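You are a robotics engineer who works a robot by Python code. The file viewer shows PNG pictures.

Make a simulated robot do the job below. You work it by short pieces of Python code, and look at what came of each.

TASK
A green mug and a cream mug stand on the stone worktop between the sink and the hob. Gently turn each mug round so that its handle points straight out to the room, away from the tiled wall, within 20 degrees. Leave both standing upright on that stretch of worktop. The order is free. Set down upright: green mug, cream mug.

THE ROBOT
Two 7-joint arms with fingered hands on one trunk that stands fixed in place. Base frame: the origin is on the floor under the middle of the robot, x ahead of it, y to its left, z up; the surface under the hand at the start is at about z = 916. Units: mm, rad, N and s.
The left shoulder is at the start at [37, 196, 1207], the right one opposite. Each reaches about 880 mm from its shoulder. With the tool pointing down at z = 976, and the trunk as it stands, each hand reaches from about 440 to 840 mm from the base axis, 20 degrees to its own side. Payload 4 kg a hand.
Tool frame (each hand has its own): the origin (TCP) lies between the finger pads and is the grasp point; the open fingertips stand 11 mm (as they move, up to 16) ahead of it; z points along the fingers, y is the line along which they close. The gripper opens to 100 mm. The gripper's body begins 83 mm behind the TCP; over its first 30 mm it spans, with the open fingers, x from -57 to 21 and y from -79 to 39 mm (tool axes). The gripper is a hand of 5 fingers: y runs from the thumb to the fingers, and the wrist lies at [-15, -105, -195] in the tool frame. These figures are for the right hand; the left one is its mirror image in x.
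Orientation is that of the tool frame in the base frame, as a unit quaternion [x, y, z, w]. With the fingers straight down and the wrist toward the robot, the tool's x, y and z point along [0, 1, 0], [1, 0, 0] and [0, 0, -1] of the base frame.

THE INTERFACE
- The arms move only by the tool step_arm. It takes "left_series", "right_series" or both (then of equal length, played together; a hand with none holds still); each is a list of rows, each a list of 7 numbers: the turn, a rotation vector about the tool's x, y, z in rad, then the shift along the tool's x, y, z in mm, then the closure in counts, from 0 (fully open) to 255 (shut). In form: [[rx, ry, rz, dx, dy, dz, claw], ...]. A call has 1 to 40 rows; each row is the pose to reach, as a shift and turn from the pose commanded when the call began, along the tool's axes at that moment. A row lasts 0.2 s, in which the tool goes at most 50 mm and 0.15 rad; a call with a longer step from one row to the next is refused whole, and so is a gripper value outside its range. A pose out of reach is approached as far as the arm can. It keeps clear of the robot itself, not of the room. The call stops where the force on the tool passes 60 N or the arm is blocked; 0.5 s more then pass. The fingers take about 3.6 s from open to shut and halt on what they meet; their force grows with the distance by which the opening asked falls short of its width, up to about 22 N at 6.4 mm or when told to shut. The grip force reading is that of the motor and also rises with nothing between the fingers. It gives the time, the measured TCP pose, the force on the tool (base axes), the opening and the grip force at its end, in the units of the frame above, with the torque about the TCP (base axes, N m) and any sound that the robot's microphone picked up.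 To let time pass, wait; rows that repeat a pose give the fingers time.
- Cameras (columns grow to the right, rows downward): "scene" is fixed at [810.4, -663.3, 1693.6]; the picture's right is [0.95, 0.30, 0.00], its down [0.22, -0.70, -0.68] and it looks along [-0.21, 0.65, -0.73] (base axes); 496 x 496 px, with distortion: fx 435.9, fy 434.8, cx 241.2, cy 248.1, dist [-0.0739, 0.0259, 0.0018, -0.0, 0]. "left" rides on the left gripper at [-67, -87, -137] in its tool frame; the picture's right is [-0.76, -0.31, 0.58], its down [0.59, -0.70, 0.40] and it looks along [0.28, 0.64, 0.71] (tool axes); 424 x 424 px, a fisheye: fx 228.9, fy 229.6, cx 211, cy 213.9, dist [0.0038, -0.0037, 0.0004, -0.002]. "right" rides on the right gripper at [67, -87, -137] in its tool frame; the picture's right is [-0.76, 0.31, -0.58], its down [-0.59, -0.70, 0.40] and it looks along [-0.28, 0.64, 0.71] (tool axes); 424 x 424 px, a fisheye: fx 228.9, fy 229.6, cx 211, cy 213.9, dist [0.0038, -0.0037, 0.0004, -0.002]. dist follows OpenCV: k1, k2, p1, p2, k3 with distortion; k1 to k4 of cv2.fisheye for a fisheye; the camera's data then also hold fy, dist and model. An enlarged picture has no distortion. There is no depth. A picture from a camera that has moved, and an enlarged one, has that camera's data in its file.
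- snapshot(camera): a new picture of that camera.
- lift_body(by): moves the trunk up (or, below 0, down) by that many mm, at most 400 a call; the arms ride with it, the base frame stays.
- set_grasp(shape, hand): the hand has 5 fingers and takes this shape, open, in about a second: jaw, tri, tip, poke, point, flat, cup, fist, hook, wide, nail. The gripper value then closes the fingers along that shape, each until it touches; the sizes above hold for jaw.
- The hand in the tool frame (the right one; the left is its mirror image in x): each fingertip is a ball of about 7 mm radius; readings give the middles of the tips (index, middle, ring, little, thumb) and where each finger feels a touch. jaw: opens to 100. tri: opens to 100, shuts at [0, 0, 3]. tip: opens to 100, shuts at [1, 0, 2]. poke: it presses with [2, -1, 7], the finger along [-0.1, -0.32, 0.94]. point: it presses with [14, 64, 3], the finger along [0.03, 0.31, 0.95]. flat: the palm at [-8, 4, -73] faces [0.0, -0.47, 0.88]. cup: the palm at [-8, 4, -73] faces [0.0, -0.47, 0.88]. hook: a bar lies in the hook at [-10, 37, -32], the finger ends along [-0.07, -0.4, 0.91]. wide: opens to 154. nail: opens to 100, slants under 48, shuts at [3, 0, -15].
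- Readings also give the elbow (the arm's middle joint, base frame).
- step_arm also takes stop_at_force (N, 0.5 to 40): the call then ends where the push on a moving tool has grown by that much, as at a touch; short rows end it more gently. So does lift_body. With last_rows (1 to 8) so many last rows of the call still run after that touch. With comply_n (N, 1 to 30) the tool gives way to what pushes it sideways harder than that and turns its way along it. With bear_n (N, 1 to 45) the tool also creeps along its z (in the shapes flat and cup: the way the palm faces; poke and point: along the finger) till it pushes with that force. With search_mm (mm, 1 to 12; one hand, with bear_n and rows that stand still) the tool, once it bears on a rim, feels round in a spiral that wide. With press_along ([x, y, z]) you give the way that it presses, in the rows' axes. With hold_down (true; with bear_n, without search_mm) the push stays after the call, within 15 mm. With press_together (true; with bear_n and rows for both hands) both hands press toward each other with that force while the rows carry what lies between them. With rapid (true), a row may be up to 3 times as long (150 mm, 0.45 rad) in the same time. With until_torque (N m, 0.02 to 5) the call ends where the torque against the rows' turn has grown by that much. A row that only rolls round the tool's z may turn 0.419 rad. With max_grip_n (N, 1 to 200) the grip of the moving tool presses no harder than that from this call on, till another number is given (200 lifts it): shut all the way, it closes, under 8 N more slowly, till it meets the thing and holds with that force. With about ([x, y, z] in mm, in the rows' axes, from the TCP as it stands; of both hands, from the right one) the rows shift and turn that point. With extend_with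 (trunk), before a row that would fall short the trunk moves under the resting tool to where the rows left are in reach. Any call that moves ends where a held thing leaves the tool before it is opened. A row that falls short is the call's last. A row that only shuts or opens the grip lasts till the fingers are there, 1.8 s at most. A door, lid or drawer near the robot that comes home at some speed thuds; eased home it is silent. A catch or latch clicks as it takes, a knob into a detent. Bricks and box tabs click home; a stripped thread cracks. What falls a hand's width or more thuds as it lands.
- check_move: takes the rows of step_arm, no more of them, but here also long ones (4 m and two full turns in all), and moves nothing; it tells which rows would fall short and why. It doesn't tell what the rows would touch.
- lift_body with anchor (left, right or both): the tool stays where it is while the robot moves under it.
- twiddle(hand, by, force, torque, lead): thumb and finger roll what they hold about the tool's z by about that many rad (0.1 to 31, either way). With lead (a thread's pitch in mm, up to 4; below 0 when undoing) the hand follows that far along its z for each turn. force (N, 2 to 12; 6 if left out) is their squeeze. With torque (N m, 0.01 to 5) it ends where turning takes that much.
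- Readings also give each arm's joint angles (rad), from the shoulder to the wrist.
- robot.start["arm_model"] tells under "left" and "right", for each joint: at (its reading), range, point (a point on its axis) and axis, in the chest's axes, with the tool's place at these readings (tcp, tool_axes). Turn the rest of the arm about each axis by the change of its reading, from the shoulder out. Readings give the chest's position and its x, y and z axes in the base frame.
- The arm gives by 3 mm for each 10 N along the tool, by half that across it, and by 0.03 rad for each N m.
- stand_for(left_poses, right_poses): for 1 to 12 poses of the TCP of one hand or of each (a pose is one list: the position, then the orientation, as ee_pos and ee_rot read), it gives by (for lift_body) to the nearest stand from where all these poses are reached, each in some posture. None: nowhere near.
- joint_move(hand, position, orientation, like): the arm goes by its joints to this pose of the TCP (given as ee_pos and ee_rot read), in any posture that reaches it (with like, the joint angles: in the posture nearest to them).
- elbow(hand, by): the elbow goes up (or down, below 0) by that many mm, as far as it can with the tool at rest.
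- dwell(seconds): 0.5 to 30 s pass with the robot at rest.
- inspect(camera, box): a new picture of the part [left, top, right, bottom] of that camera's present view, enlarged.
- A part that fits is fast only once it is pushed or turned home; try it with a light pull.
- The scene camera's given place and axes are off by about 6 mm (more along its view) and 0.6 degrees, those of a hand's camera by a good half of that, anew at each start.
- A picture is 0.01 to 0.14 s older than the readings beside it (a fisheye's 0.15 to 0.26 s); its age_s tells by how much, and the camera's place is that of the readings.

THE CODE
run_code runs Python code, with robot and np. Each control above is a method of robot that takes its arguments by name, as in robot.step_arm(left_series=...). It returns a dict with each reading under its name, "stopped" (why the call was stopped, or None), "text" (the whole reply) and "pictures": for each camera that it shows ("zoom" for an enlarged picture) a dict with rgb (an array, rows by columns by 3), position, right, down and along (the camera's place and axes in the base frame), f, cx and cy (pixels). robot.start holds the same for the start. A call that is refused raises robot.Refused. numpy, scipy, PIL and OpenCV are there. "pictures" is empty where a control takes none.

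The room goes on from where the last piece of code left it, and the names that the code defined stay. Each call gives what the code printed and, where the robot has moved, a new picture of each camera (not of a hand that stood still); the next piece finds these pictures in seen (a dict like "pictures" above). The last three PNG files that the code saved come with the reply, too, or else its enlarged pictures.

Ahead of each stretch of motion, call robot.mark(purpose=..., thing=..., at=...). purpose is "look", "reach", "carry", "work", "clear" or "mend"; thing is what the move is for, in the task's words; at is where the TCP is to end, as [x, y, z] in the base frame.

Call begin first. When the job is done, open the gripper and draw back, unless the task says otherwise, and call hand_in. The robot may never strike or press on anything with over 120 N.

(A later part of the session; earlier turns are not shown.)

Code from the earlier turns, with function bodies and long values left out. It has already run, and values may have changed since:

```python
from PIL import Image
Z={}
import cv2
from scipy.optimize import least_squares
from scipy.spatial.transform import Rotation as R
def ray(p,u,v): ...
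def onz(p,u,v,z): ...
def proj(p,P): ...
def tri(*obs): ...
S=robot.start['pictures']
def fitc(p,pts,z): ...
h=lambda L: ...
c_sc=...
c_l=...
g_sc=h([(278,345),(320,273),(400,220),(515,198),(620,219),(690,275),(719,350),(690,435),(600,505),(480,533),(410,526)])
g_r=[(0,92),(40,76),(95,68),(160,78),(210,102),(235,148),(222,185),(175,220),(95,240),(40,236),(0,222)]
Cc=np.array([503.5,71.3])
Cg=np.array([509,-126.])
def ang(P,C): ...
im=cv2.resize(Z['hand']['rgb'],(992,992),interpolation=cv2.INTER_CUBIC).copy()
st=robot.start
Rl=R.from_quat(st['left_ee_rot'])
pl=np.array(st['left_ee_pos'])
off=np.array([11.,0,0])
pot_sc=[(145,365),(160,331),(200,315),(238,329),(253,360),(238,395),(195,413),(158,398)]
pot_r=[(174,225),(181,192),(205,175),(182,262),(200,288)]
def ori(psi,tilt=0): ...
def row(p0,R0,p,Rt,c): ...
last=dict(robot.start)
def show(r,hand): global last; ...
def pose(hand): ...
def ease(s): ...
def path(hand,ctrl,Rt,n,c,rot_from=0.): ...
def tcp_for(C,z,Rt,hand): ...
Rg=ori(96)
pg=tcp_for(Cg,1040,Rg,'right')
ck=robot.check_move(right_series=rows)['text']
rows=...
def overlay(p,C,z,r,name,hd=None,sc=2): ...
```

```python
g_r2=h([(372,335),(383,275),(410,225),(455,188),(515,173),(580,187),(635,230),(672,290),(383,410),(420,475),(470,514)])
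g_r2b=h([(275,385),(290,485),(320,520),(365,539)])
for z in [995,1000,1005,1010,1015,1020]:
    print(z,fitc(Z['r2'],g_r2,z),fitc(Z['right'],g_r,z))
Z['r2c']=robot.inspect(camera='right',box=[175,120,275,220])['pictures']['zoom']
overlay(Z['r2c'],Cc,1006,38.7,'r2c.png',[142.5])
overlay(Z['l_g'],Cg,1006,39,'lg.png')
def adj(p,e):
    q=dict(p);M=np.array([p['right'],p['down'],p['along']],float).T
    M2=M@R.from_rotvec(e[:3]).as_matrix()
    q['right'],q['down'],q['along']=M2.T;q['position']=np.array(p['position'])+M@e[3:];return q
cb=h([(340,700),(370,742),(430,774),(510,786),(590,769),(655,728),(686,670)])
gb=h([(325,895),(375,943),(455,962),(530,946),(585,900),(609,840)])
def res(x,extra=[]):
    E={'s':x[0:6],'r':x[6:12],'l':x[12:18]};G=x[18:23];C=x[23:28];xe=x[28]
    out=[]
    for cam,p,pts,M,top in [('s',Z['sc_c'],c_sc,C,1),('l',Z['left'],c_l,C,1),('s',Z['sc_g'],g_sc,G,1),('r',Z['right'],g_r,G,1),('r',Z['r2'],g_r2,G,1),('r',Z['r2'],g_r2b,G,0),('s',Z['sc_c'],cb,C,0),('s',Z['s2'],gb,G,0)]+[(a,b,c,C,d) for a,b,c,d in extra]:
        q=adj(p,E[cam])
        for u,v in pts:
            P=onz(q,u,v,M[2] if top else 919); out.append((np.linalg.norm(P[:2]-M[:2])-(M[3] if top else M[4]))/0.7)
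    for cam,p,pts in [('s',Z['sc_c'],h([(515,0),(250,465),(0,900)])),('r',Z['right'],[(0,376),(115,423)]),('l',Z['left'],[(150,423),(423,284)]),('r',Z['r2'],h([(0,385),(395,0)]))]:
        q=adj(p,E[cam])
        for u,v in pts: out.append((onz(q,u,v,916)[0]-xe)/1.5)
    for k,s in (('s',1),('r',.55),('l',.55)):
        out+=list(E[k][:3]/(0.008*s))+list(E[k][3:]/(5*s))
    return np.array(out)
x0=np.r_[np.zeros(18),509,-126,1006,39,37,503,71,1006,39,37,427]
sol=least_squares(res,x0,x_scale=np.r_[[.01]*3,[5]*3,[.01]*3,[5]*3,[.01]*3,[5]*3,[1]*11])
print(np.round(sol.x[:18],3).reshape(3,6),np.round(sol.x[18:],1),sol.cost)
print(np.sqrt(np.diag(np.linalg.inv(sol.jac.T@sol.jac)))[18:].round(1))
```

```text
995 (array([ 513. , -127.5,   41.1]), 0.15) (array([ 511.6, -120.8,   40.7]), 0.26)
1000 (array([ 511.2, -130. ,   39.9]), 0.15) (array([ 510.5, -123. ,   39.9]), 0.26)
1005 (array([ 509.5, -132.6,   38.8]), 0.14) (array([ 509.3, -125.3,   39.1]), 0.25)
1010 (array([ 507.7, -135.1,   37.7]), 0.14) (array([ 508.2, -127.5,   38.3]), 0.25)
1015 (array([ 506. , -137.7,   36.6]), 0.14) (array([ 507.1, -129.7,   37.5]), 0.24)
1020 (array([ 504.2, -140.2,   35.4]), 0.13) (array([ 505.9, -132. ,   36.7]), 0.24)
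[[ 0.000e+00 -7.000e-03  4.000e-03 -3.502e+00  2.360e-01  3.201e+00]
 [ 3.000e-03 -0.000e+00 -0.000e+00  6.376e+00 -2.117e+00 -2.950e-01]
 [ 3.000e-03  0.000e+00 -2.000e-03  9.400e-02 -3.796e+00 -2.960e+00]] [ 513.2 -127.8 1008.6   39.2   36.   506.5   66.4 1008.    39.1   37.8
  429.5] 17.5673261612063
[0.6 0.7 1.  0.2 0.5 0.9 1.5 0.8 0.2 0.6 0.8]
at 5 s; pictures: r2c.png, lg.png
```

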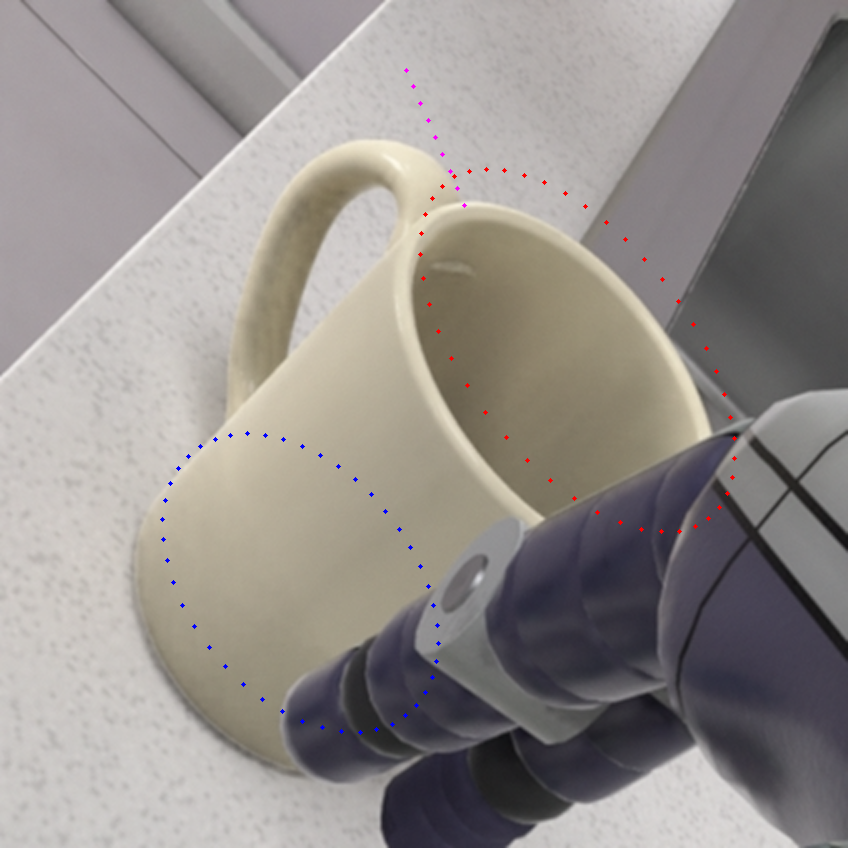

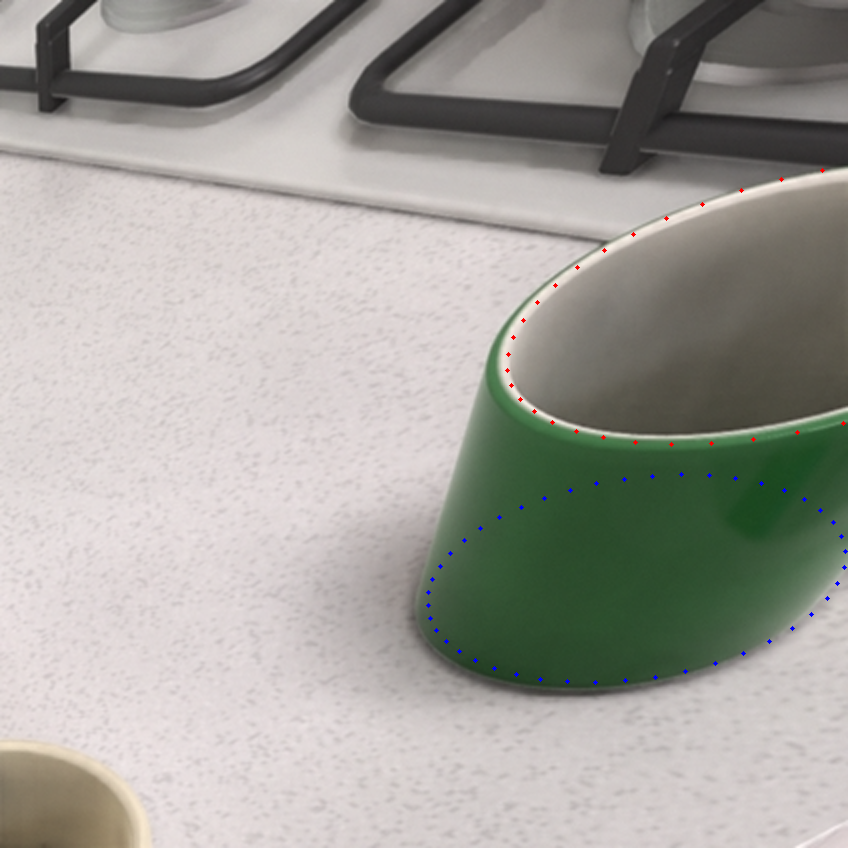

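```python
c_r2=h([(396,290),(408,238),(435,210),(475,201),(540,217),(610,264),(670,335),(705,410),(410,365),(450,450),(500,510)])
c_r2b=h([(137,570),(148,635),(190,705),(245,752),(285,770)])
g_l=h([(487,365),(510,310),(590,243),(700,196),(830,168),(520,420),(600,447),(700,450),(800,436)])
g_lb=h([(417,610),(440,655),(500,682),(590,689),(690,675),(780,637)])
OBS=[('s',Z['sc_c'],c_sc,'C',1),('l',Z['left'],c_l,'C',1),('s',Z['sc_g'],g_sc,'G',1),('r',Z['right'],g_r,'G',1),('r',Z['r2'],g_r2,'G',1),('r',Z['r2'],g_r2b,'G',0),('s',Z['sc_c'],cb,'C',0),('s',Z['s2'],gb,'G',0),('r',Z['r2c'],c_r2,'C',1),('r',Z['r2c'],c_r2b,'C',0),('l',Z['l_g'],g_l,'G',1),('l',Z['l_g'],g_lb,'G',0)]
EDG=[('s',Z['sc_c'],h([(515,0),(250,465),(0,900)])),('r',Z['right'],[(0,376),(115,423)]),('l',Z['left'],[(150,423),(423,284)]),('r',Z['r2'],h([(0,385),(395,0)])),('r',Z['r2c'],h([(0,378),(388,0)]))]
def res(x):
    E={'s':x[0:6],'r':x[6:12],'l':x[12:18]};MM={'G':x[18:23],'C':x[23:28]};xe=x[28];zt=x[29]
    out=[(zt-916)/2]
    for cam,p,pts,m,top in OBS:
        q=adj(p,E[cam]);M=MM[m]
        for u,v in pts:
            P=onz(q,u,v,M[2] if top else zt+3); out.append((np.linalg.norm(P[:2]-M[:2])-(M[3] if top else M[4]))/0.8)
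    for cam,p,pts in EDG:
        q=adj(p,E[cam])
        for u,v in pts:
            P=onz(q,u,v,zt);out.append((P[0]-xe-x[30]*P[1]/1000)/1.5)
    for k,s in (('s',1),('r',.55),('l',.55)):
        out+=list(E[k][:3]/(0.008*s))+list(E[k][3:]/(5*s))
    return np.array(out)
x0=np.r_[np.zeros(18),509,-126,1006,39,37,503,71,1006,39,37,427,916,0]
def solve():
    sol=least_squares(res,x0,x_scale=np.r_[[.01]*3,[5]*3,[.01]*3,[5]*3,[.01]*3,[5]*3,[1]*13])
    np.set_printoptions(suppress=True)
    print(np.round(sol.x[:18],3).reshape(3,6),np.round(sol.x[18:],1),sol.cost)
    print(np.sqrt(np.diag(np.linalg.inv(sol.jac.T@sol.jac)))[18:].round(1));return sol
sol=solve()
p0,R0=pose('right')
im=cv2.resize(Z['r2']['rgb'],None,fx=2,fy=2,interpolation=cv2.INTER_CUBIC).copy()
for q,col in ((Z['r2'],(255,0,0)),(adj(Z['r2'],sol.x[6:12]),(0,255,0))):
    for i in (0,1,4):
        P=p0+R0.apply(last['right_fingertips'][i]);u=proj(q,P)[0]
        rad=7*q['f']/((P-q['position'])@np.array(q['along']))
        cv2.circle(im,(int(u[0]*2+1),int(u[1]*2+1)),int(rad*2),col,1)
Image.fromarray(im).save('tips.png')
```

```text
[[-0.007 -0.007  0.005 -1.994 -5.629 -1.058]
 [-0.004 -0.007 -0.001  7.133 -3.591  1.403]
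 [ 0.001 -0.005  0.002  2.977 -4.662 -0.276]] [ 513.5 -126.9 1006.8   39.5   36.6  507.4   67.  1005.9   39.3   37.9
  429.6  912.7    4.3] 44.08611737443493
[0.6 0.6 1.5 0.2 0.4 0.9 1.3 1.5 0.2 0.5 0.8 1.7 4.1]
at 5 s; pictures: tips.png
```

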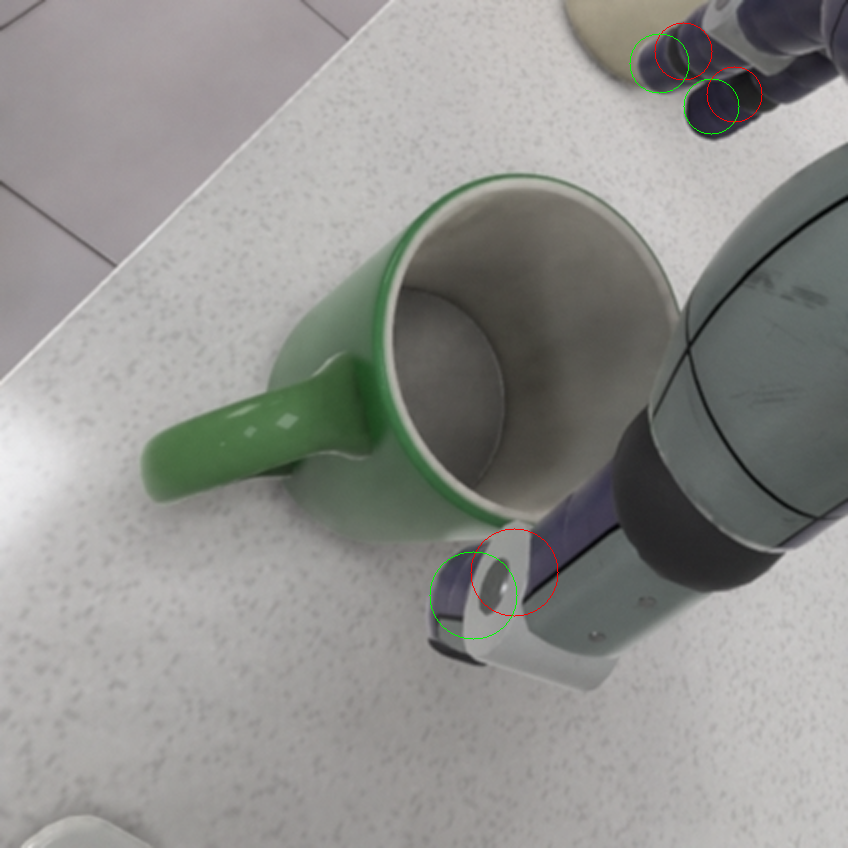

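```python
Cg=np.array([513.4,-127.2]);Cc=np.array([507.2,66.8])
Er=sol.x[6:12].copy();El=sol.x[12:18].copy();Es=sol.x[:6].copy()
print('green handle',ang(onz(adj(Z['right'],Er),157,331,975),Cg),ang(onz(adj(Z['r2'],Er),71,235,975),Cg))
def tcp_for(C,z,Rt,hand): return np.array([*C,z])-Rt.apply([0,-1.5,0])
pg=tcp_for(Cg,993,Rg,'right')
robot.mark(purpose='reach',thing='green mug',at=pg.round(1).tolist())
rows=path('right',[[pg[0],pg[1],1036],[pg[0],pg[1],1020],pg],Rg,10,0)
show(robot.step_arm(right_series=rows,stop_at_force=4),'right')
```

```text
green handle (230.2, 75.1) (230.2, 75.2)
stopped: None
t: 8.0
right_ee_pos: [514.3, -124.9, 993.4]
right_ee_rot: [-0.051, 0.999, 0.0, 0.0]
right_wrist_force: [-1.5, 0.6, 0.1]
right_ft_torque: [-0.01, -0.01, 0.0]
right_gripper_width: 100.0
right_gripper_force: 0.0
right_shape: tri
right_fingertips: [[9.2, 54.8, -0.3], [-8.9, 57.2, 2.8], [-24.0, -17.4, -41.3], [-34.4, -16.4, -48.1], [0.1, -57.9, 3.2]]
right_joint angles: [0.995, 0.586, -0.623, 1.6, 1.553, -1.696, -0.885]
right_elbow: [288.0, -371.8, 1052.5]
right joints allow a turn about the tool's z of: [3.491, -2.269]
trunk travel left (down, up): [-405.0, 342.0]
chest position: [16.4, -1.3, 1207.4]
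chest axes: [[0.9984, 0.0, -0.056], [0.0, 1.0, 0.0], [0.056, 0.0, 0.9984]]
at 8 s; pictures: scene, right
```

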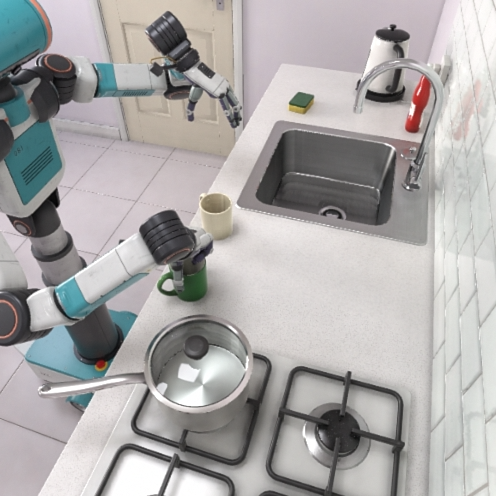

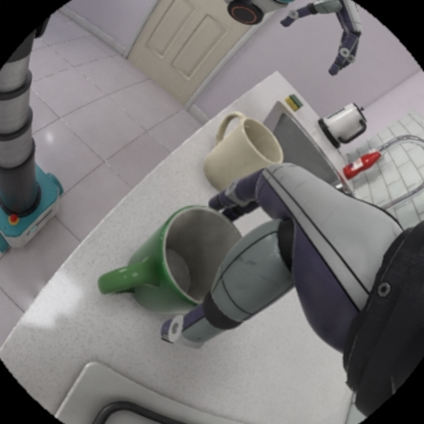

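```python
show(robot.step_arm(right_series=[[0,0,0,0,0,0,255]],max_grip_n=12),'right')
Z['r3']=robot.inspect(camera='right',box=[85,170,275,360])['pictures']['zoom']
overlay(adj(Z['r3'],Er),Cg,1007,39.4,'r3.png',[230])
Z['s3']=robot.inspect(camera='scene',box=[140,200,250,310])['pictures']['zoom']
overlay(Z['s3'],[521.2,-123],1006,39,'s3.png',[231])
```

```text
stopped: None
t: 10.1
right_ee_pos: [513.1, -125.3, 994.4]
right_ee_rot: [-0.051, 0.999, 0.0, 0.0]
right_wrist_force: [-0.2, 1.0, 0.7]
right_mean force: [-0.01, 0.56, 0.76]
right_ft_torque: [-0.02, -0.06, -0.01]
right_gripper_width: 70.6
right_gripper_force: 11.8
right_shape: tri
right_fingertips: [[8.8, 42.5, 2.7], [-8.7, 39.6, 4.1], [-22.9, -18.7, -47.6], [-32.2, -16.2, -56.6], [0.1, -47.2, 2.7]]
right_touch: [[7.1, 35.8, -10.7], [-8.7, 34.9, 2.2], -, -, [-0.4, -42.0, 3.6]]
right_joint angles: [0.997, 0.586, -0.623, 1.602, 1.553, -1.698, -0.883]
right_elbow: [288.0, -371.8, 1052.5]
right joints allow a turn about the tool's z of: [3.491, -2.269]
trunk travel left (down, up): [-405.0, 342.0]
chest position: [16.3, -1.1, 1207.4]
chest axes: [[0.9984, 0.0, -0.0559], [0.0, 1.0, -0.0002], [0.0559, 0.0002, 0.9984]]
at 10 s; pictures: scene, right, r3.png, s3.png
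```

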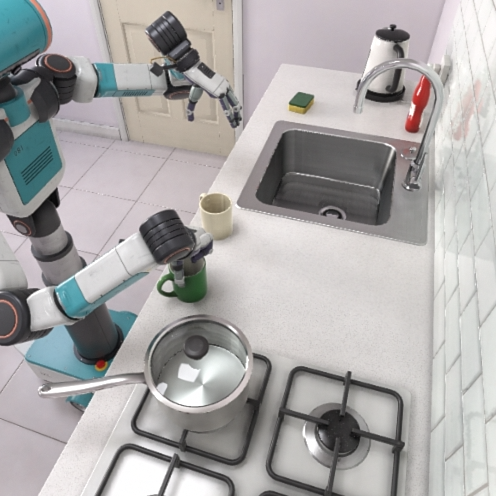

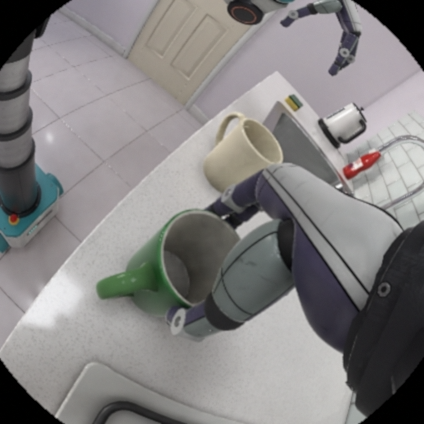

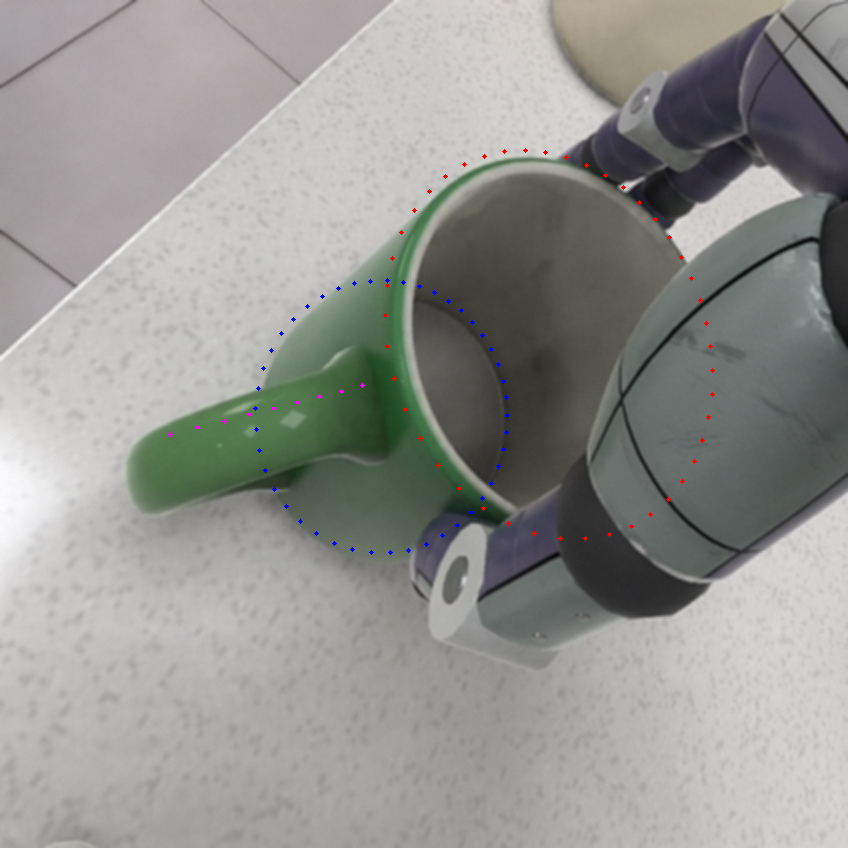

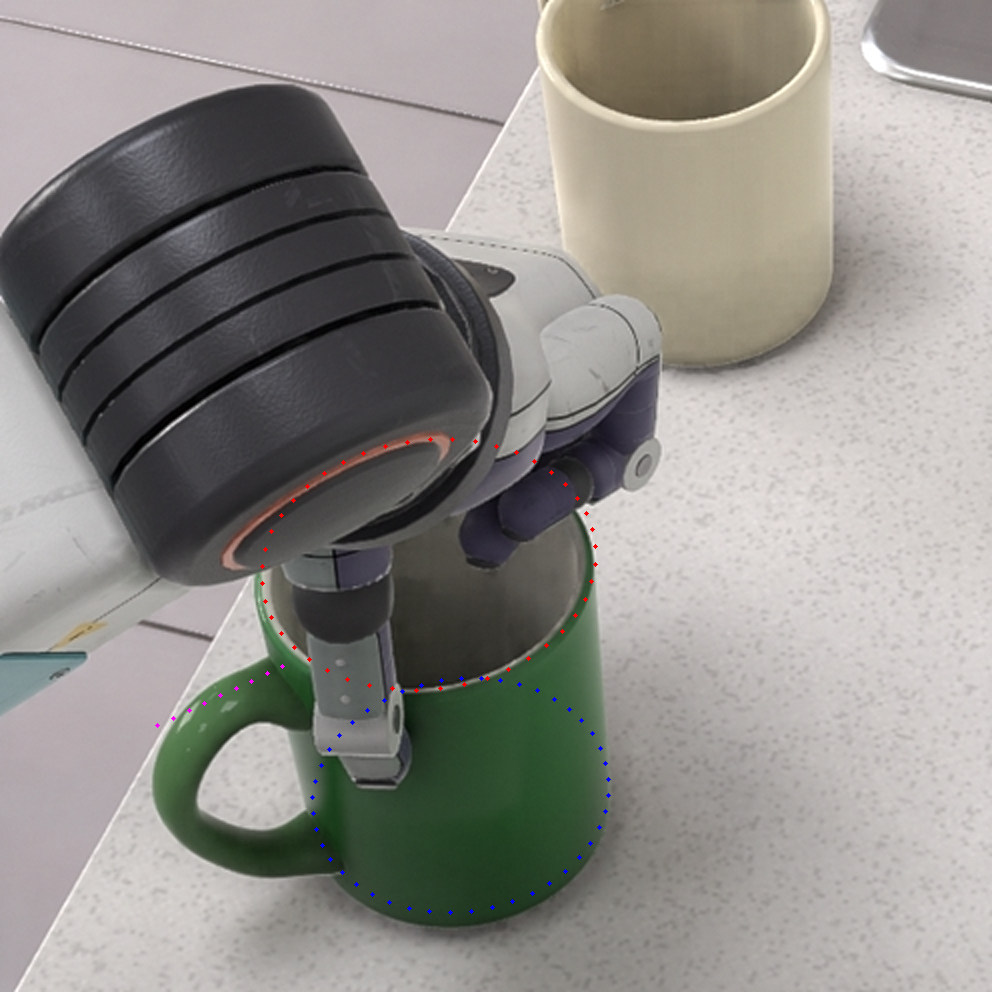

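```python
def turn_rows(deg,n=14,lift=8):
    rows=[]
    for i in range(1,n+1):
        up=lift*ease(min(1,i/4)); s=ease(max(0,(i-2)/(n-2)))
        rows.append([0,0,float(-np.radians(deg)*s),0,0,float(-up),255])
    return rows
p0,R0=pose('right')
robot.mark(purpose='work',thing='green mug',at=[515.8,-126.3,1002.4])
rows=turn_rows(-50);rows.append(rows[-1])
show(robot.step_arm(right_series=rows,about=[0,-3.4,0]),'right')
Z['s4']=robot.inspect(camera='scene',box=[140,200,250,310])['pictures']['zoom']
overlay(Z['s4'],[521.2,-125],1014,39,'s4.png',[180])
Z['r4']=robot.inspect(camera='right',box=[85,170,275,360])['pictures']['zoom']
overlay(adj(Z['r4'],Er),[513.5,-128.7],1015,39,'r4.png',[180])
```

```text
stopped: None
t: 13.3
right_ee_pos: [515.9, -125.0, 1001.8]
right_ee_rot: [0.372, 0.928, 0.001, -0.002]
right_wrist_force: [-0.3, -0.1, -2.7]
right_ft_torque: [0.02, -0.01, 0.04]
right_gripper_width: 70.4
right_gripper_force: 12.2
right_shape: tri
right_fingertips: [[8.8, 42.5, 2.7], [-8.7, 39.6, 4.1], [-23.0, -18.7, -55.4], [-31.9, -16.4, -63.4], [0.1, -47.2, 2.7]]
right_touch: [[8.8, 36.3, -9.1], [-8.8, 34.9, 3.7], -, -, [-1.3, -41.6, 2.9]]
right_joint angles: [0.864, 0.686, -0.578, 1.963, 1.114, -1.499, 0.044]
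right_elbow: [255.2, -402.2, 1032.7]
right joints allow a turn about the tool's z of: [2.967, -3.142]
trunk travel left (down, up): [-405.0, 342.0]
chest position: [16.5, -1.3, 1207.4]
chest axes: [[0.9984, 0.0, -0.0562], [0.0, 1.0, 0.0], [0.0562, 0.0, 0.9984]]
at 13 s; pictures: scene, right, s4.png, r4.png
```

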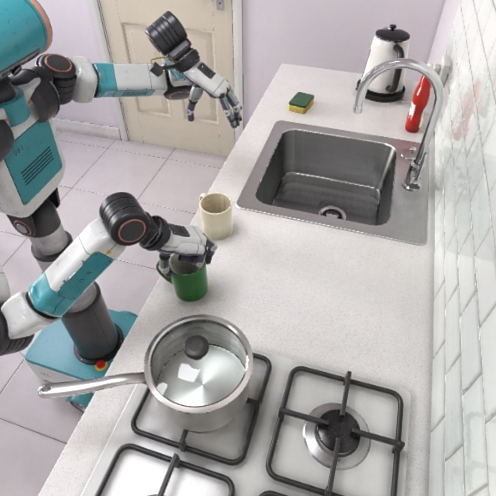

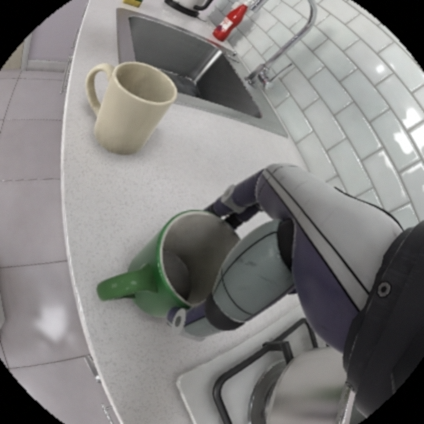

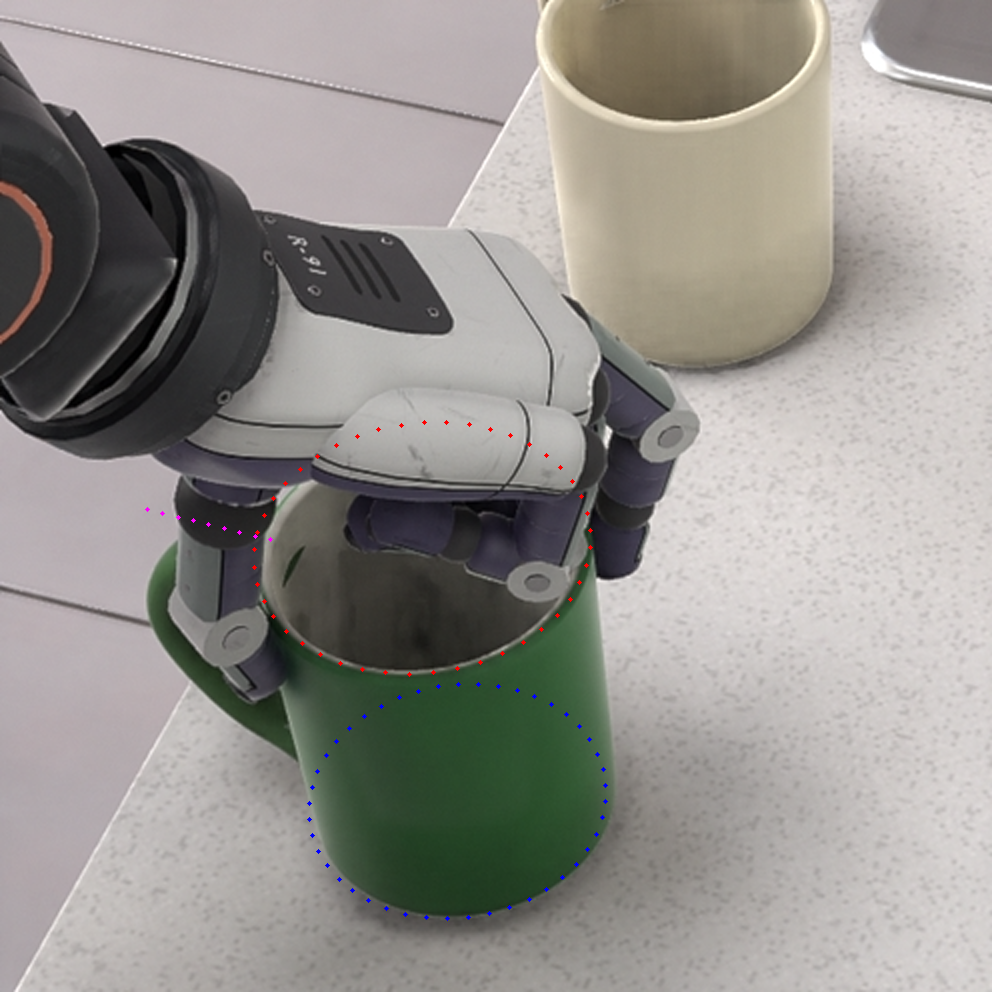

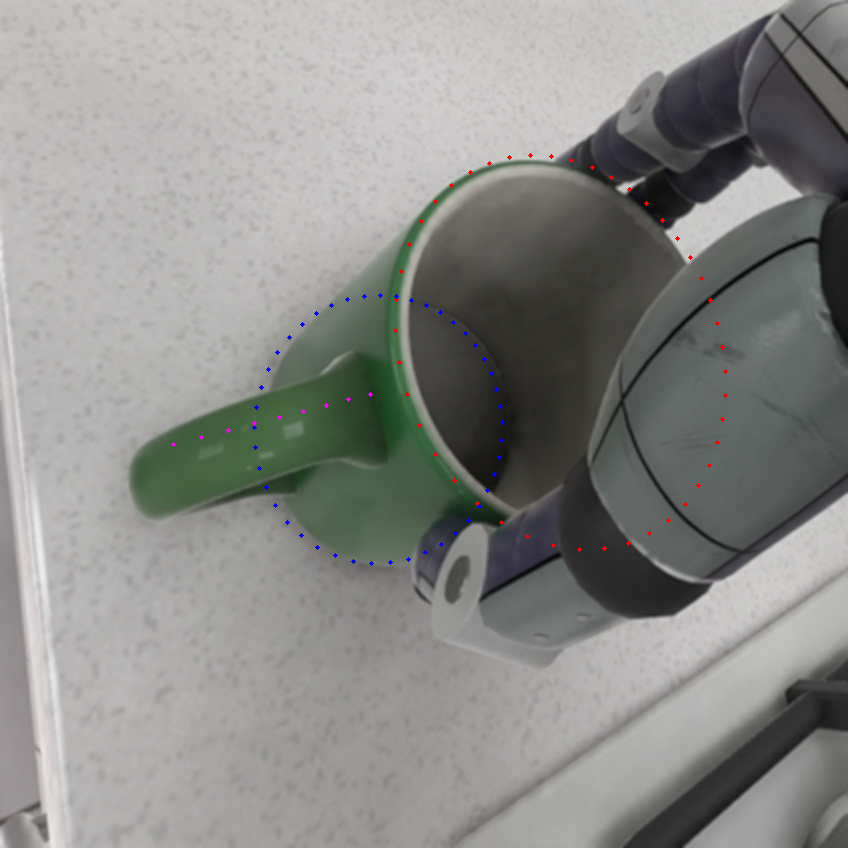

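```python
robot.mark(purpose='carry',thing='green mug',at=[515.9,-125,993.5])
rows=[[0,0,0,0,0,d,255] for d in (2,4,5.7,7,8,9,9.7)]
show(robot.step_arm(right_series=rows,stop_at_force=4),'right')
```

```text
stopped: stopped in row 7 (right hand): the force on the tool changed by as much as was asked; the commanded pose now lies on the row's line, as far along as the tool got
t: 15.3
right_ee_pos: [515.6, -126.0, 995.0]
right_ee_rot: [0.376, 0.927, 0.001, -0.003]
right_wrist_force: [-0.1, 0.0, -0.6]
right_ft_torque: [-0.01, 0.04, 0.03]
right_gripper_width: 70.3
right_gripper_force: 12.1
right_shape: tri
right_fingertips: [[8.8, 42.5, 2.7], [-8.7, 39.6, 4.1], [-22.9, -20.6, -54.4], [-31.9, -16.4, -63.4], [0.1, -47.2, 2.7]]
right_touch: [[6.7, 36.8, -9.8], [-8.4, 35.0, 3.9], -, -, [-1.3, -42.1, 3.7]]
right_joint angles: [0.852, 0.688, -0.581, 1.965, 1.1, -1.489, 0.047]
right_elbow: [250.2, -401.9, 1031.5]
right joints allow a turn about the tool's z of: [2.967, -3.142]
trunk travel left (down, up): [-405.0, 342.0]
chest position: [16.5, -1.2, 1207.4]
chest axes: [[0.9984, 0.0, -0.0561], [0.0, 1.0, -0.0001], [0.0561, 0.0001, 0.9984]]
stopped in row 7 (right hand): the force on the tool changed by as much as was asked; the commanded pose now lies on the row's line, as far along as the tool got
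at 15 s; pictures: scene, right
```

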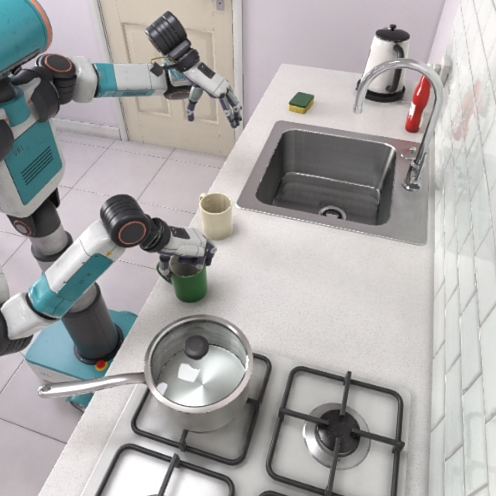

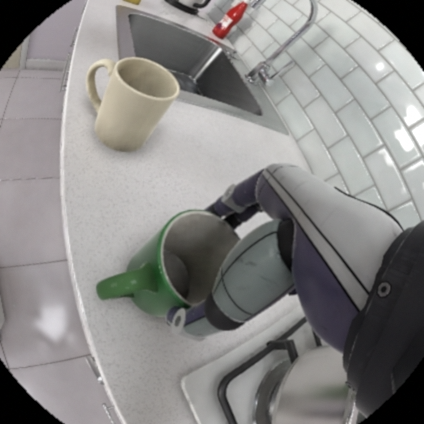

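```python
p0,R0=pose('right')
pr=[475,-175,1100]
robot.mark(purpose='clear',thing='green mug',at=pr)
show(robot.step_arm(right_series=[[0,0,0,0,0,0,0]]),'right')
p0,R0=pose('right')
assert last['right_gripper_width']>95
rows=path('right',[p0+[0,0,60],p0+[0,0,95],pr],R0,10,0)
show(robot.step_arm(right_series=rows),'right')
Rc=ori(-82.5)
def tcp_for(C,z,Rt,hand): return np.array([*C,z])-Rt.apply([0,-2.5,0])
pc=tcp_for(Cc,1040,Rc,'left')
rows=path('left',[[pc[0],pc[1]+10,1125],pc],Rc,16,0)
ck=robot.check_move(left_series=rows)['text'];print(ck)
if 'every row is in reach' in ck and last['stopped'] is None:
    robot.mark(purpose='reach',thing='cream mug',at=tcp_for(Cc,992,Rc,'left').round(1).tolist())
    r=robot.set_grasp(shape='tri',hand='left')
    show(robot.step_arm(left_series=rows),'left')
    Z['l3']=robot.inspect(camera='left',box=[170,190,340,360])['pictures']['zoom']
    overlay(adj(Z['l3'],El),Cc,1006,39.2,'l3.png',[142.5])
    im=np.array(Image.open('l3.png'));p0,R0=pose('left')
    for q,col in ((Z['l3'],(255,0,0)),(adj(Z['l3'],El),(0,255,0))):
        for i in (0,1,4):
            P=p0+R0.apply(last['left_fingertips'][i]);u=proj(q,P)[0]
            rad=7*q['f']/((P-q['position'])@np.array(q['along']))
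            cv2.circle(im,(int(u[0]*2+1),int(u[1]*2+1)),int(rad*2),col,1)
    Image.fromarray(im).save('l3.png')
```

```text
stopped: None
t: 17.0
right_ee_pos: [515.2, -126.3, 994.5]
right_ee_rot: [0.376, 0.927, 0.001, -0.003]
right_wrist_force: [-0.9, -0.1, 0.4]
right_mean force: [0.31, 0.54, 0.17]
right_ft_torque: [0.02, 0.0, 0.01]
right_gripper_width: 100.0
right_gripper_force: 0.1
right_shape: tri
right_fingertips: [[9.6, 56.0, 0.4], [-9.2, 56.0, 4.1], [-25.3, -15.7, -41.0], [-33.0, -16.1, -48.3], [0.3, -57.2, 3.4]]
right_joint angles: [0.85, 0.689, -0.581, 1.965, 1.1, -1.487, 0.047]
right_elbow: [250.0, -400.2, 1031.1]
right joints allow a turn about the tool's z of: [2.967, -3.142]
trunk travel left (down, up): [-405.0, 342.0]
chest position: [16.4, -1.3, 1207.4]
chest axes: [[0.9984, -0.0001, -0.056], [0.0001, 1.0, 0.0], [0.056, 0.0, 0.9984]]
stopped: None
t: 19.5
right_ee_pos: [477.1, -173.0, 1099.9]
right_ee_rot: [0.376, 0.927, 0.002, -0.002]
right_wrist_force: [0.4, 1.1, 0.1]
right_ft_torque: [-0.01, 0.03, 0.01]
right_gripper_width: 100.0
right_gripper_force: 0.1
right_shape: tri
right_fingertips: [[8.9, 56.0, -0.8], [-9.2, 56.0, 4.1], [-24.6, -17.3, -40.0], [-33.0, -16.1, -48.3], [0.3, -57.2, 3.4]]
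right_joint angles: [0.993, 0.798, -0.428, 2.059, 1.34, -1.682, 0.115]
right_elbow: [249.6, -432.6, 1081.9]
right joints allow a turn about the tool's z of: [3.142, -3.142]
trunk travel left (down, up): [-405.0, 342.0]
chest position: [16.4, -1.3, 1207.4]
chest axes: [[0.9984, 0.0, -0.056], [0.0, 1.0, 0.0], [0.056, 0.0, 0.9984]]
every row is in reach
left fingertips at the last pose, as now bent (base frame): [[509.0, 9.0, 1040.0], [526.0, 9.0, 1036.0], [543.0, 11.0, 1040.0], [557.0, 17.0, 1061.0], [500.0, 122.0, 1038.0]]
stopped: None
t: 24.0
left_ee_pos: [507.9, 63.1, 1040.8]
left_ee_rot: [0.998, 0.066, 0.002, 0.002]
left_wrist_force: [0.0, -0.5, -0.3]
left_ft_torque: [-0.03, -0.01, 0.01]
left_gripper_width: 99.6
left_gripper_force: 0.0
left_shape: tri
left_fingertips: [[-7.8, 55.6, -0.3], [8.8, 56.5, 4.7], [24.4, -17.3, -40.1], [33.0, -16.7, -48.1], [-0.1, -58.5, 3.3]]
left_joint angles: [1.138, 0.592, -0.785, 1.74, 1.525, -1.522, -0.471]
left_elbow: [308.4, 370.9, 1086.5]
left joints allow a turn about the tool's z of: [2.443, -3.316]
trunk travel left (down, up): [-405.0, 342.0]
chest position: [16.4, -1.3, 1207.6]
chest axes: [[0.9984, 0.0, -0.0559], [0.0, 1.0, 0.0], [0.0559, 0.0, 0.9984]]
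at 24 s; pictures: scene, right, left, l3.png
```

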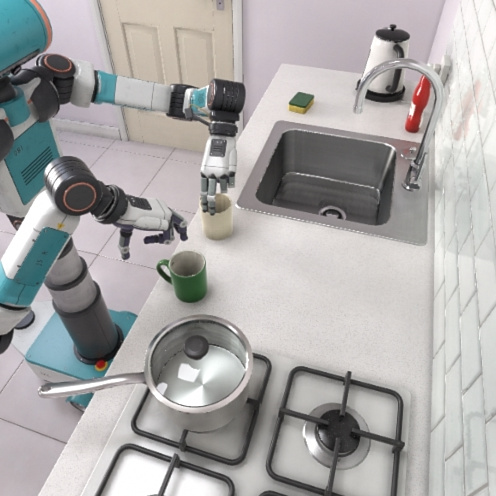

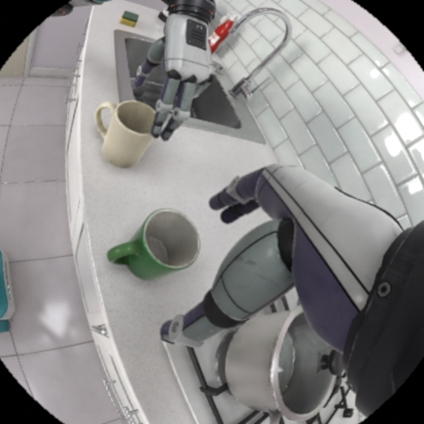

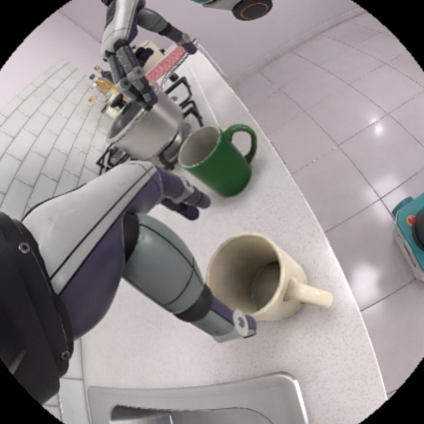

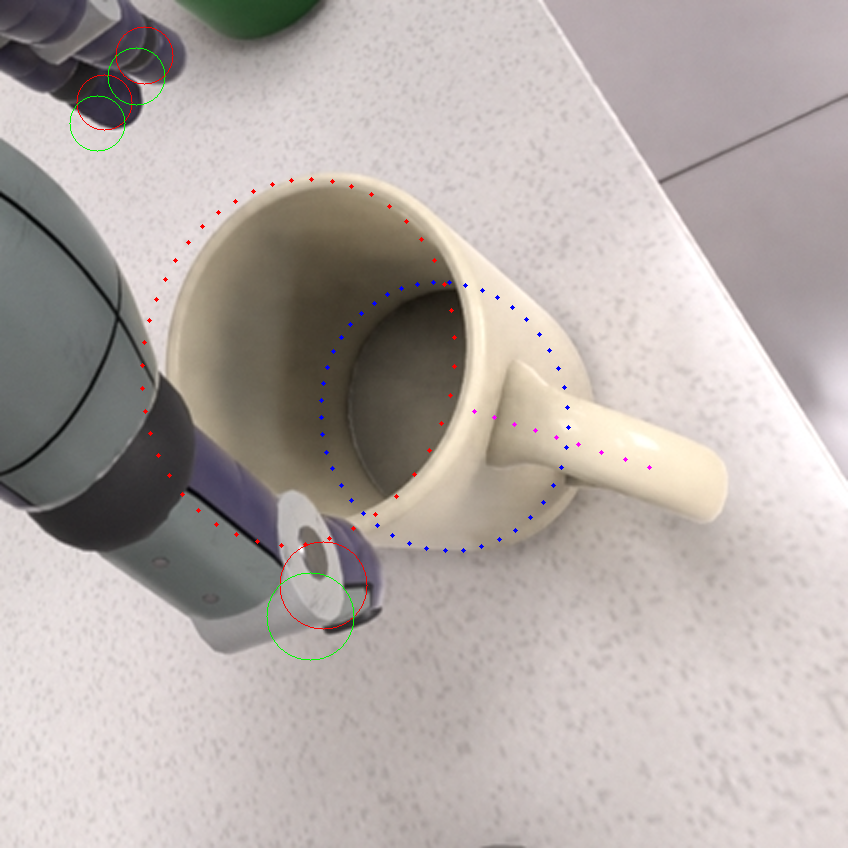

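```python
c_l3=h([(167,350),(180,280),(220,215),(275,181),(335,172),(400,190),(455,240),(483,310),(485,380),(460,450),(415,502)])
c_l3b=h([(592,395),(578,490),(545,525),(490,547),(440,550)])
OBS+=[('l',Z['l3'],c_l3,'C',1),('l',Z['l3'],c_l3b,'C',0)]
EDG+=[('l',Z['l3'],h([(540,0),(847,478)]))]
p0,R0=pose('left')
TIP=[('l',Z['l3'],p0+R0.apply(last['left_fingertips'][i]),h([uv])[0]) for i,uv in ((0,(160,55)),(1,(115,100)),(4,(339,572)))]
pR=np.array([506.9,-125.5,1039.8]);RR=R.from_quat([-0.052,0.999,-0.001,0.001])
TIP+=[('r',Z['r2'],pR+RR.apply(t),h([uv])[0]) for t,uv in (([9.2,54.8,-0.3],(664,65)),([-8.9,57.2,2.8],(713,110)),([0.1,-57.9,3.2],(472,600)))]
res0=res
def res(x):
    E={'r':x[6:12],'l':x[12:18]}
    return np.r_[res0(x),np.concatenate([(proj(adj(p,E[c]),P)[0]-uv)/1.5 for c,p,P,uv in TIP])]
sol=solve()
for z in (1004,1007,1010): print(z,fitc(adj(Z['l3'],sol.x[12:18]),c_l3,z),fitc(adj(Z['left'],sol.x[12:18]),c_l,z))
print([ (proj(adj(p,{'r':sol.x[6:12],'l':sol.x[12:18]}[c]),P)[0]-uv).round(1) for c,p,P,uv in TIP])
overlay(adj(Z['l3'],sol.x[12:18]),sol.x[23:25],sol.x[25],sol.x[26],'l3.png',[142.5])
Z['r5']=robot.inspect(camera='right',box=[85,70,195,180])['pictures']['zoom']
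overlay(adj(Z['r5'],sol.x[6:12]),sol.x[23:25],sol.x[25],sol.x[26],'r5.png',[142.5])
print(ang(onz(adj(Z['l3'],sol.x[12:18]),362,245,975),sol.x[23:25]),ang(onz(adj(Z['left'],sol.x[12:18]),159,347,975),sol.x[23:25]))
```

```text
[[-0.006 -0.007  0.004 -0.003 -5.019 -8.188]
 [-0.001 -0.007 -0.003  7.1   -4.016  0.873]
 [ 0.002 -0.005 -0.003 -1.496  0.423 -2.91 ]] [ 513.5 -125.9 1006.2   39.9   36.9  506.8   70.6 1004.7   39.8   38.5
  428.4  910.9    0.2] 66.75640415570395
[0.3 0.3 0.6 0.1 0.3 0.4 0.3 0.6 0.1 0.4 0.5 0.8 3.2]
1004 (array([507.6,  70.3,  40.2]), 0.68) (array([506.7,  70.7,  39.4]), 0.26)
1007 (array([506.2,  71.5,  39.5]), 0.67) (array([505.2,  71.6,  39. ]), 0.26)
1010 (array([504.9,  72.8,  38.8]), 0.66) (array([503.7,  72.4,  38.6]), 0.26)
[array([-2.3,  0.3]), array([0.6, 1.3]), array([-3. ,  1.8]), array([-2.4,  0.9]), array([-1. ,  0.2]), array([ 0.4, -0.7])]
(140.8, 77.1) (141.9, 78.8)
at 24 s; pictures: l3.png, r5.png
```

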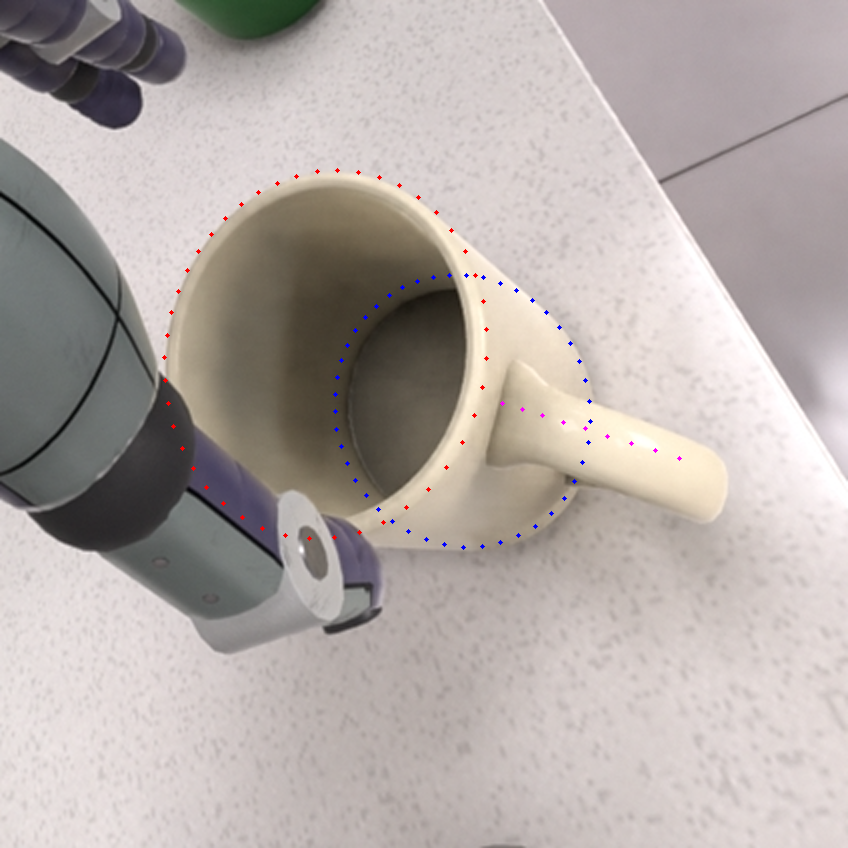

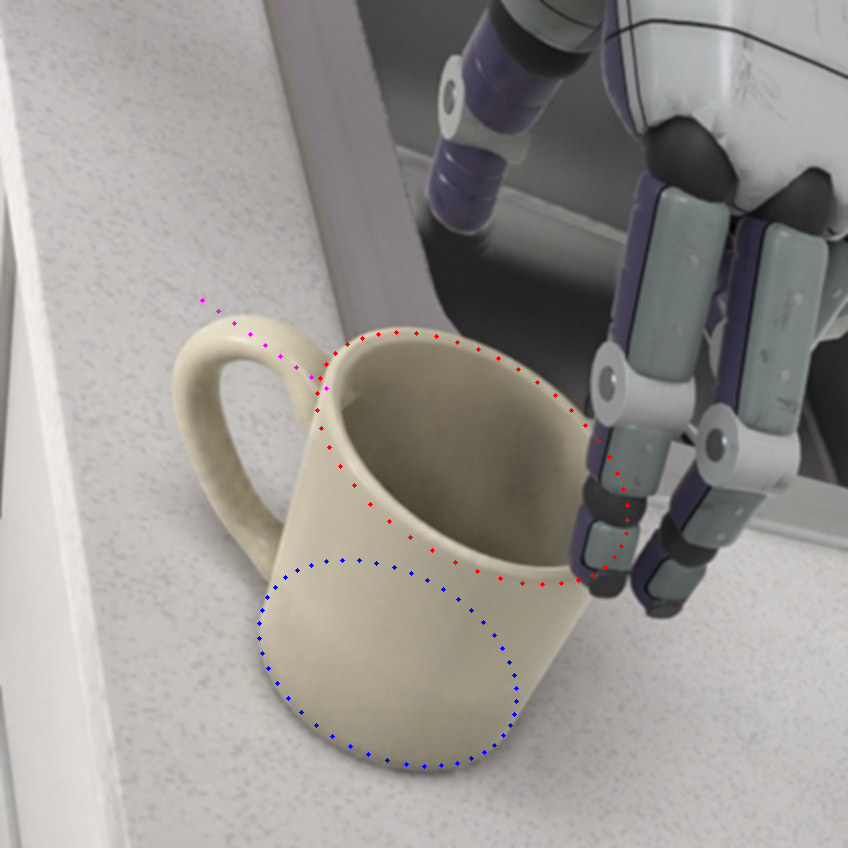

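```python
Er=sol.x[6:12].copy();El=sol.x[12:18].copy();Es=sol.x[:6].copy()
Cc=np.array([506.9,70.7])
pc=tcp_for(Cc,992,Rc,'left')
robot.mark(purpose='reach',thing='cream mug',at=pc.round(1).tolist())
rows=path('left',[[pc[0],pc[1],1036],[pc[0],pc[1],1020],pc],Rc,10,0)
show(robot.step_arm(left_series=rows,stop_at_force=4),'left')
print('target',pc)
if last['stopped'] is None and np.linalg.norm(pose('left')[0]-pc)<3:
    show(robot.step_arm(left_series=[[0,0,0,0,0,0,255]],max_grip_n=12),'left')
Z['l4']=robot.inspect(camera='left',box=[150,170,340,360])['pictures']['zoom']
overlay(adj(Z['l4'],El),Cc,1005,39.4,'l4.png',[141.5])
Z['r6']=robot.inspect(camera='right',box=[85,70,195,180])['pictures']['zoom']
overlay(adj(Z['r6'],Er),sol.x[23:25],sol.x[25],sol.x[26],'r6.png',[142.5])
```

```text
stopped: None
t: 27.0
left_ee_pos: [507.5, 70.9, 992.5]
left_ee_rot: [0.998, 0.065, 0.0, -0.001]
left_wrist_force: [0.2, 0.3, -1.2]
left_ft_torque: [0.0, 0.01, 0.03]
left_gripper_width: 99.6
left_gripper_force: 0.0
left_shape: tri
left_fingertips: [[-7.8, 55.6, -0.3], [8.8, 56.5, 4.7], [24.4, -17.3, -40.1], [33.0, -16.7, -48.1], [-0.1, -58.5, 3.3]]
left_joint angles: [1.051, 0.613, -0.805, 1.738, 1.482, -1.463, -0.538]
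left_elbow: [293.8, 374.1, 1064.6]
left joints allow a turn about the tool's z of: [2.618, -3.665]
trunk travel left (down, up): [-405.0, 342.0]
chest position: [16.4, -1.3, 1207.6]
chest axes: [[0.9984, 0.0, -0.0559], [0.0, 1.0, 0.0], [0.0559, 0.0, 0.9984]]
target [507.22631548  68.22138785 992.        ]
stopped: None
t: 29.1
left_ee_pos: [507.4, 70.8, 992.8]
left_ee_rot: [0.998, 0.065, 0.0, -0.002]
left_wrist_force: [-0.4, -0.3, -0.2]
left_mean force: [0.02, -0.43, 0.14]
left_ft_torque: [0.07, 0.02, 0.0]
left_gripper_width: 71.5
left_gripper_force: 12.2
left_shape: tri
left_fingertips: [[-9.0, 40.5, 3.6], [9.9, 38.9, 3.7], [22.5, -18.8, -46.9], [32.2, -17.4, -55.4], [-0.1, -48.2, 3.1]]
left_touch: [[-7.0, 33.6, -14.0], [9.7, 33.6, 4.1], -, -, [-0.2, -43.6, 3.4]]
left_joint angles: [1.052, 0.613, -0.806, 1.738, 1.482, -1.464, -0.536]
left_elbow: [295.3, 376.5, 1064.4]
left joints allow a turn about the tool's z of: [2.618, -3.665]
trunk travel left (down, up): [-405.0, 342.0]
chest position: [16.3, -1.4, 1207.6]
chest axes: [[0.9984, 0.0, -0.0558], [0.0, 1.0, 0.0001], [0.0558, -0.0001, 0.9984]]
at 29 s; pictures: scene, left, l4.png, r6.png
```

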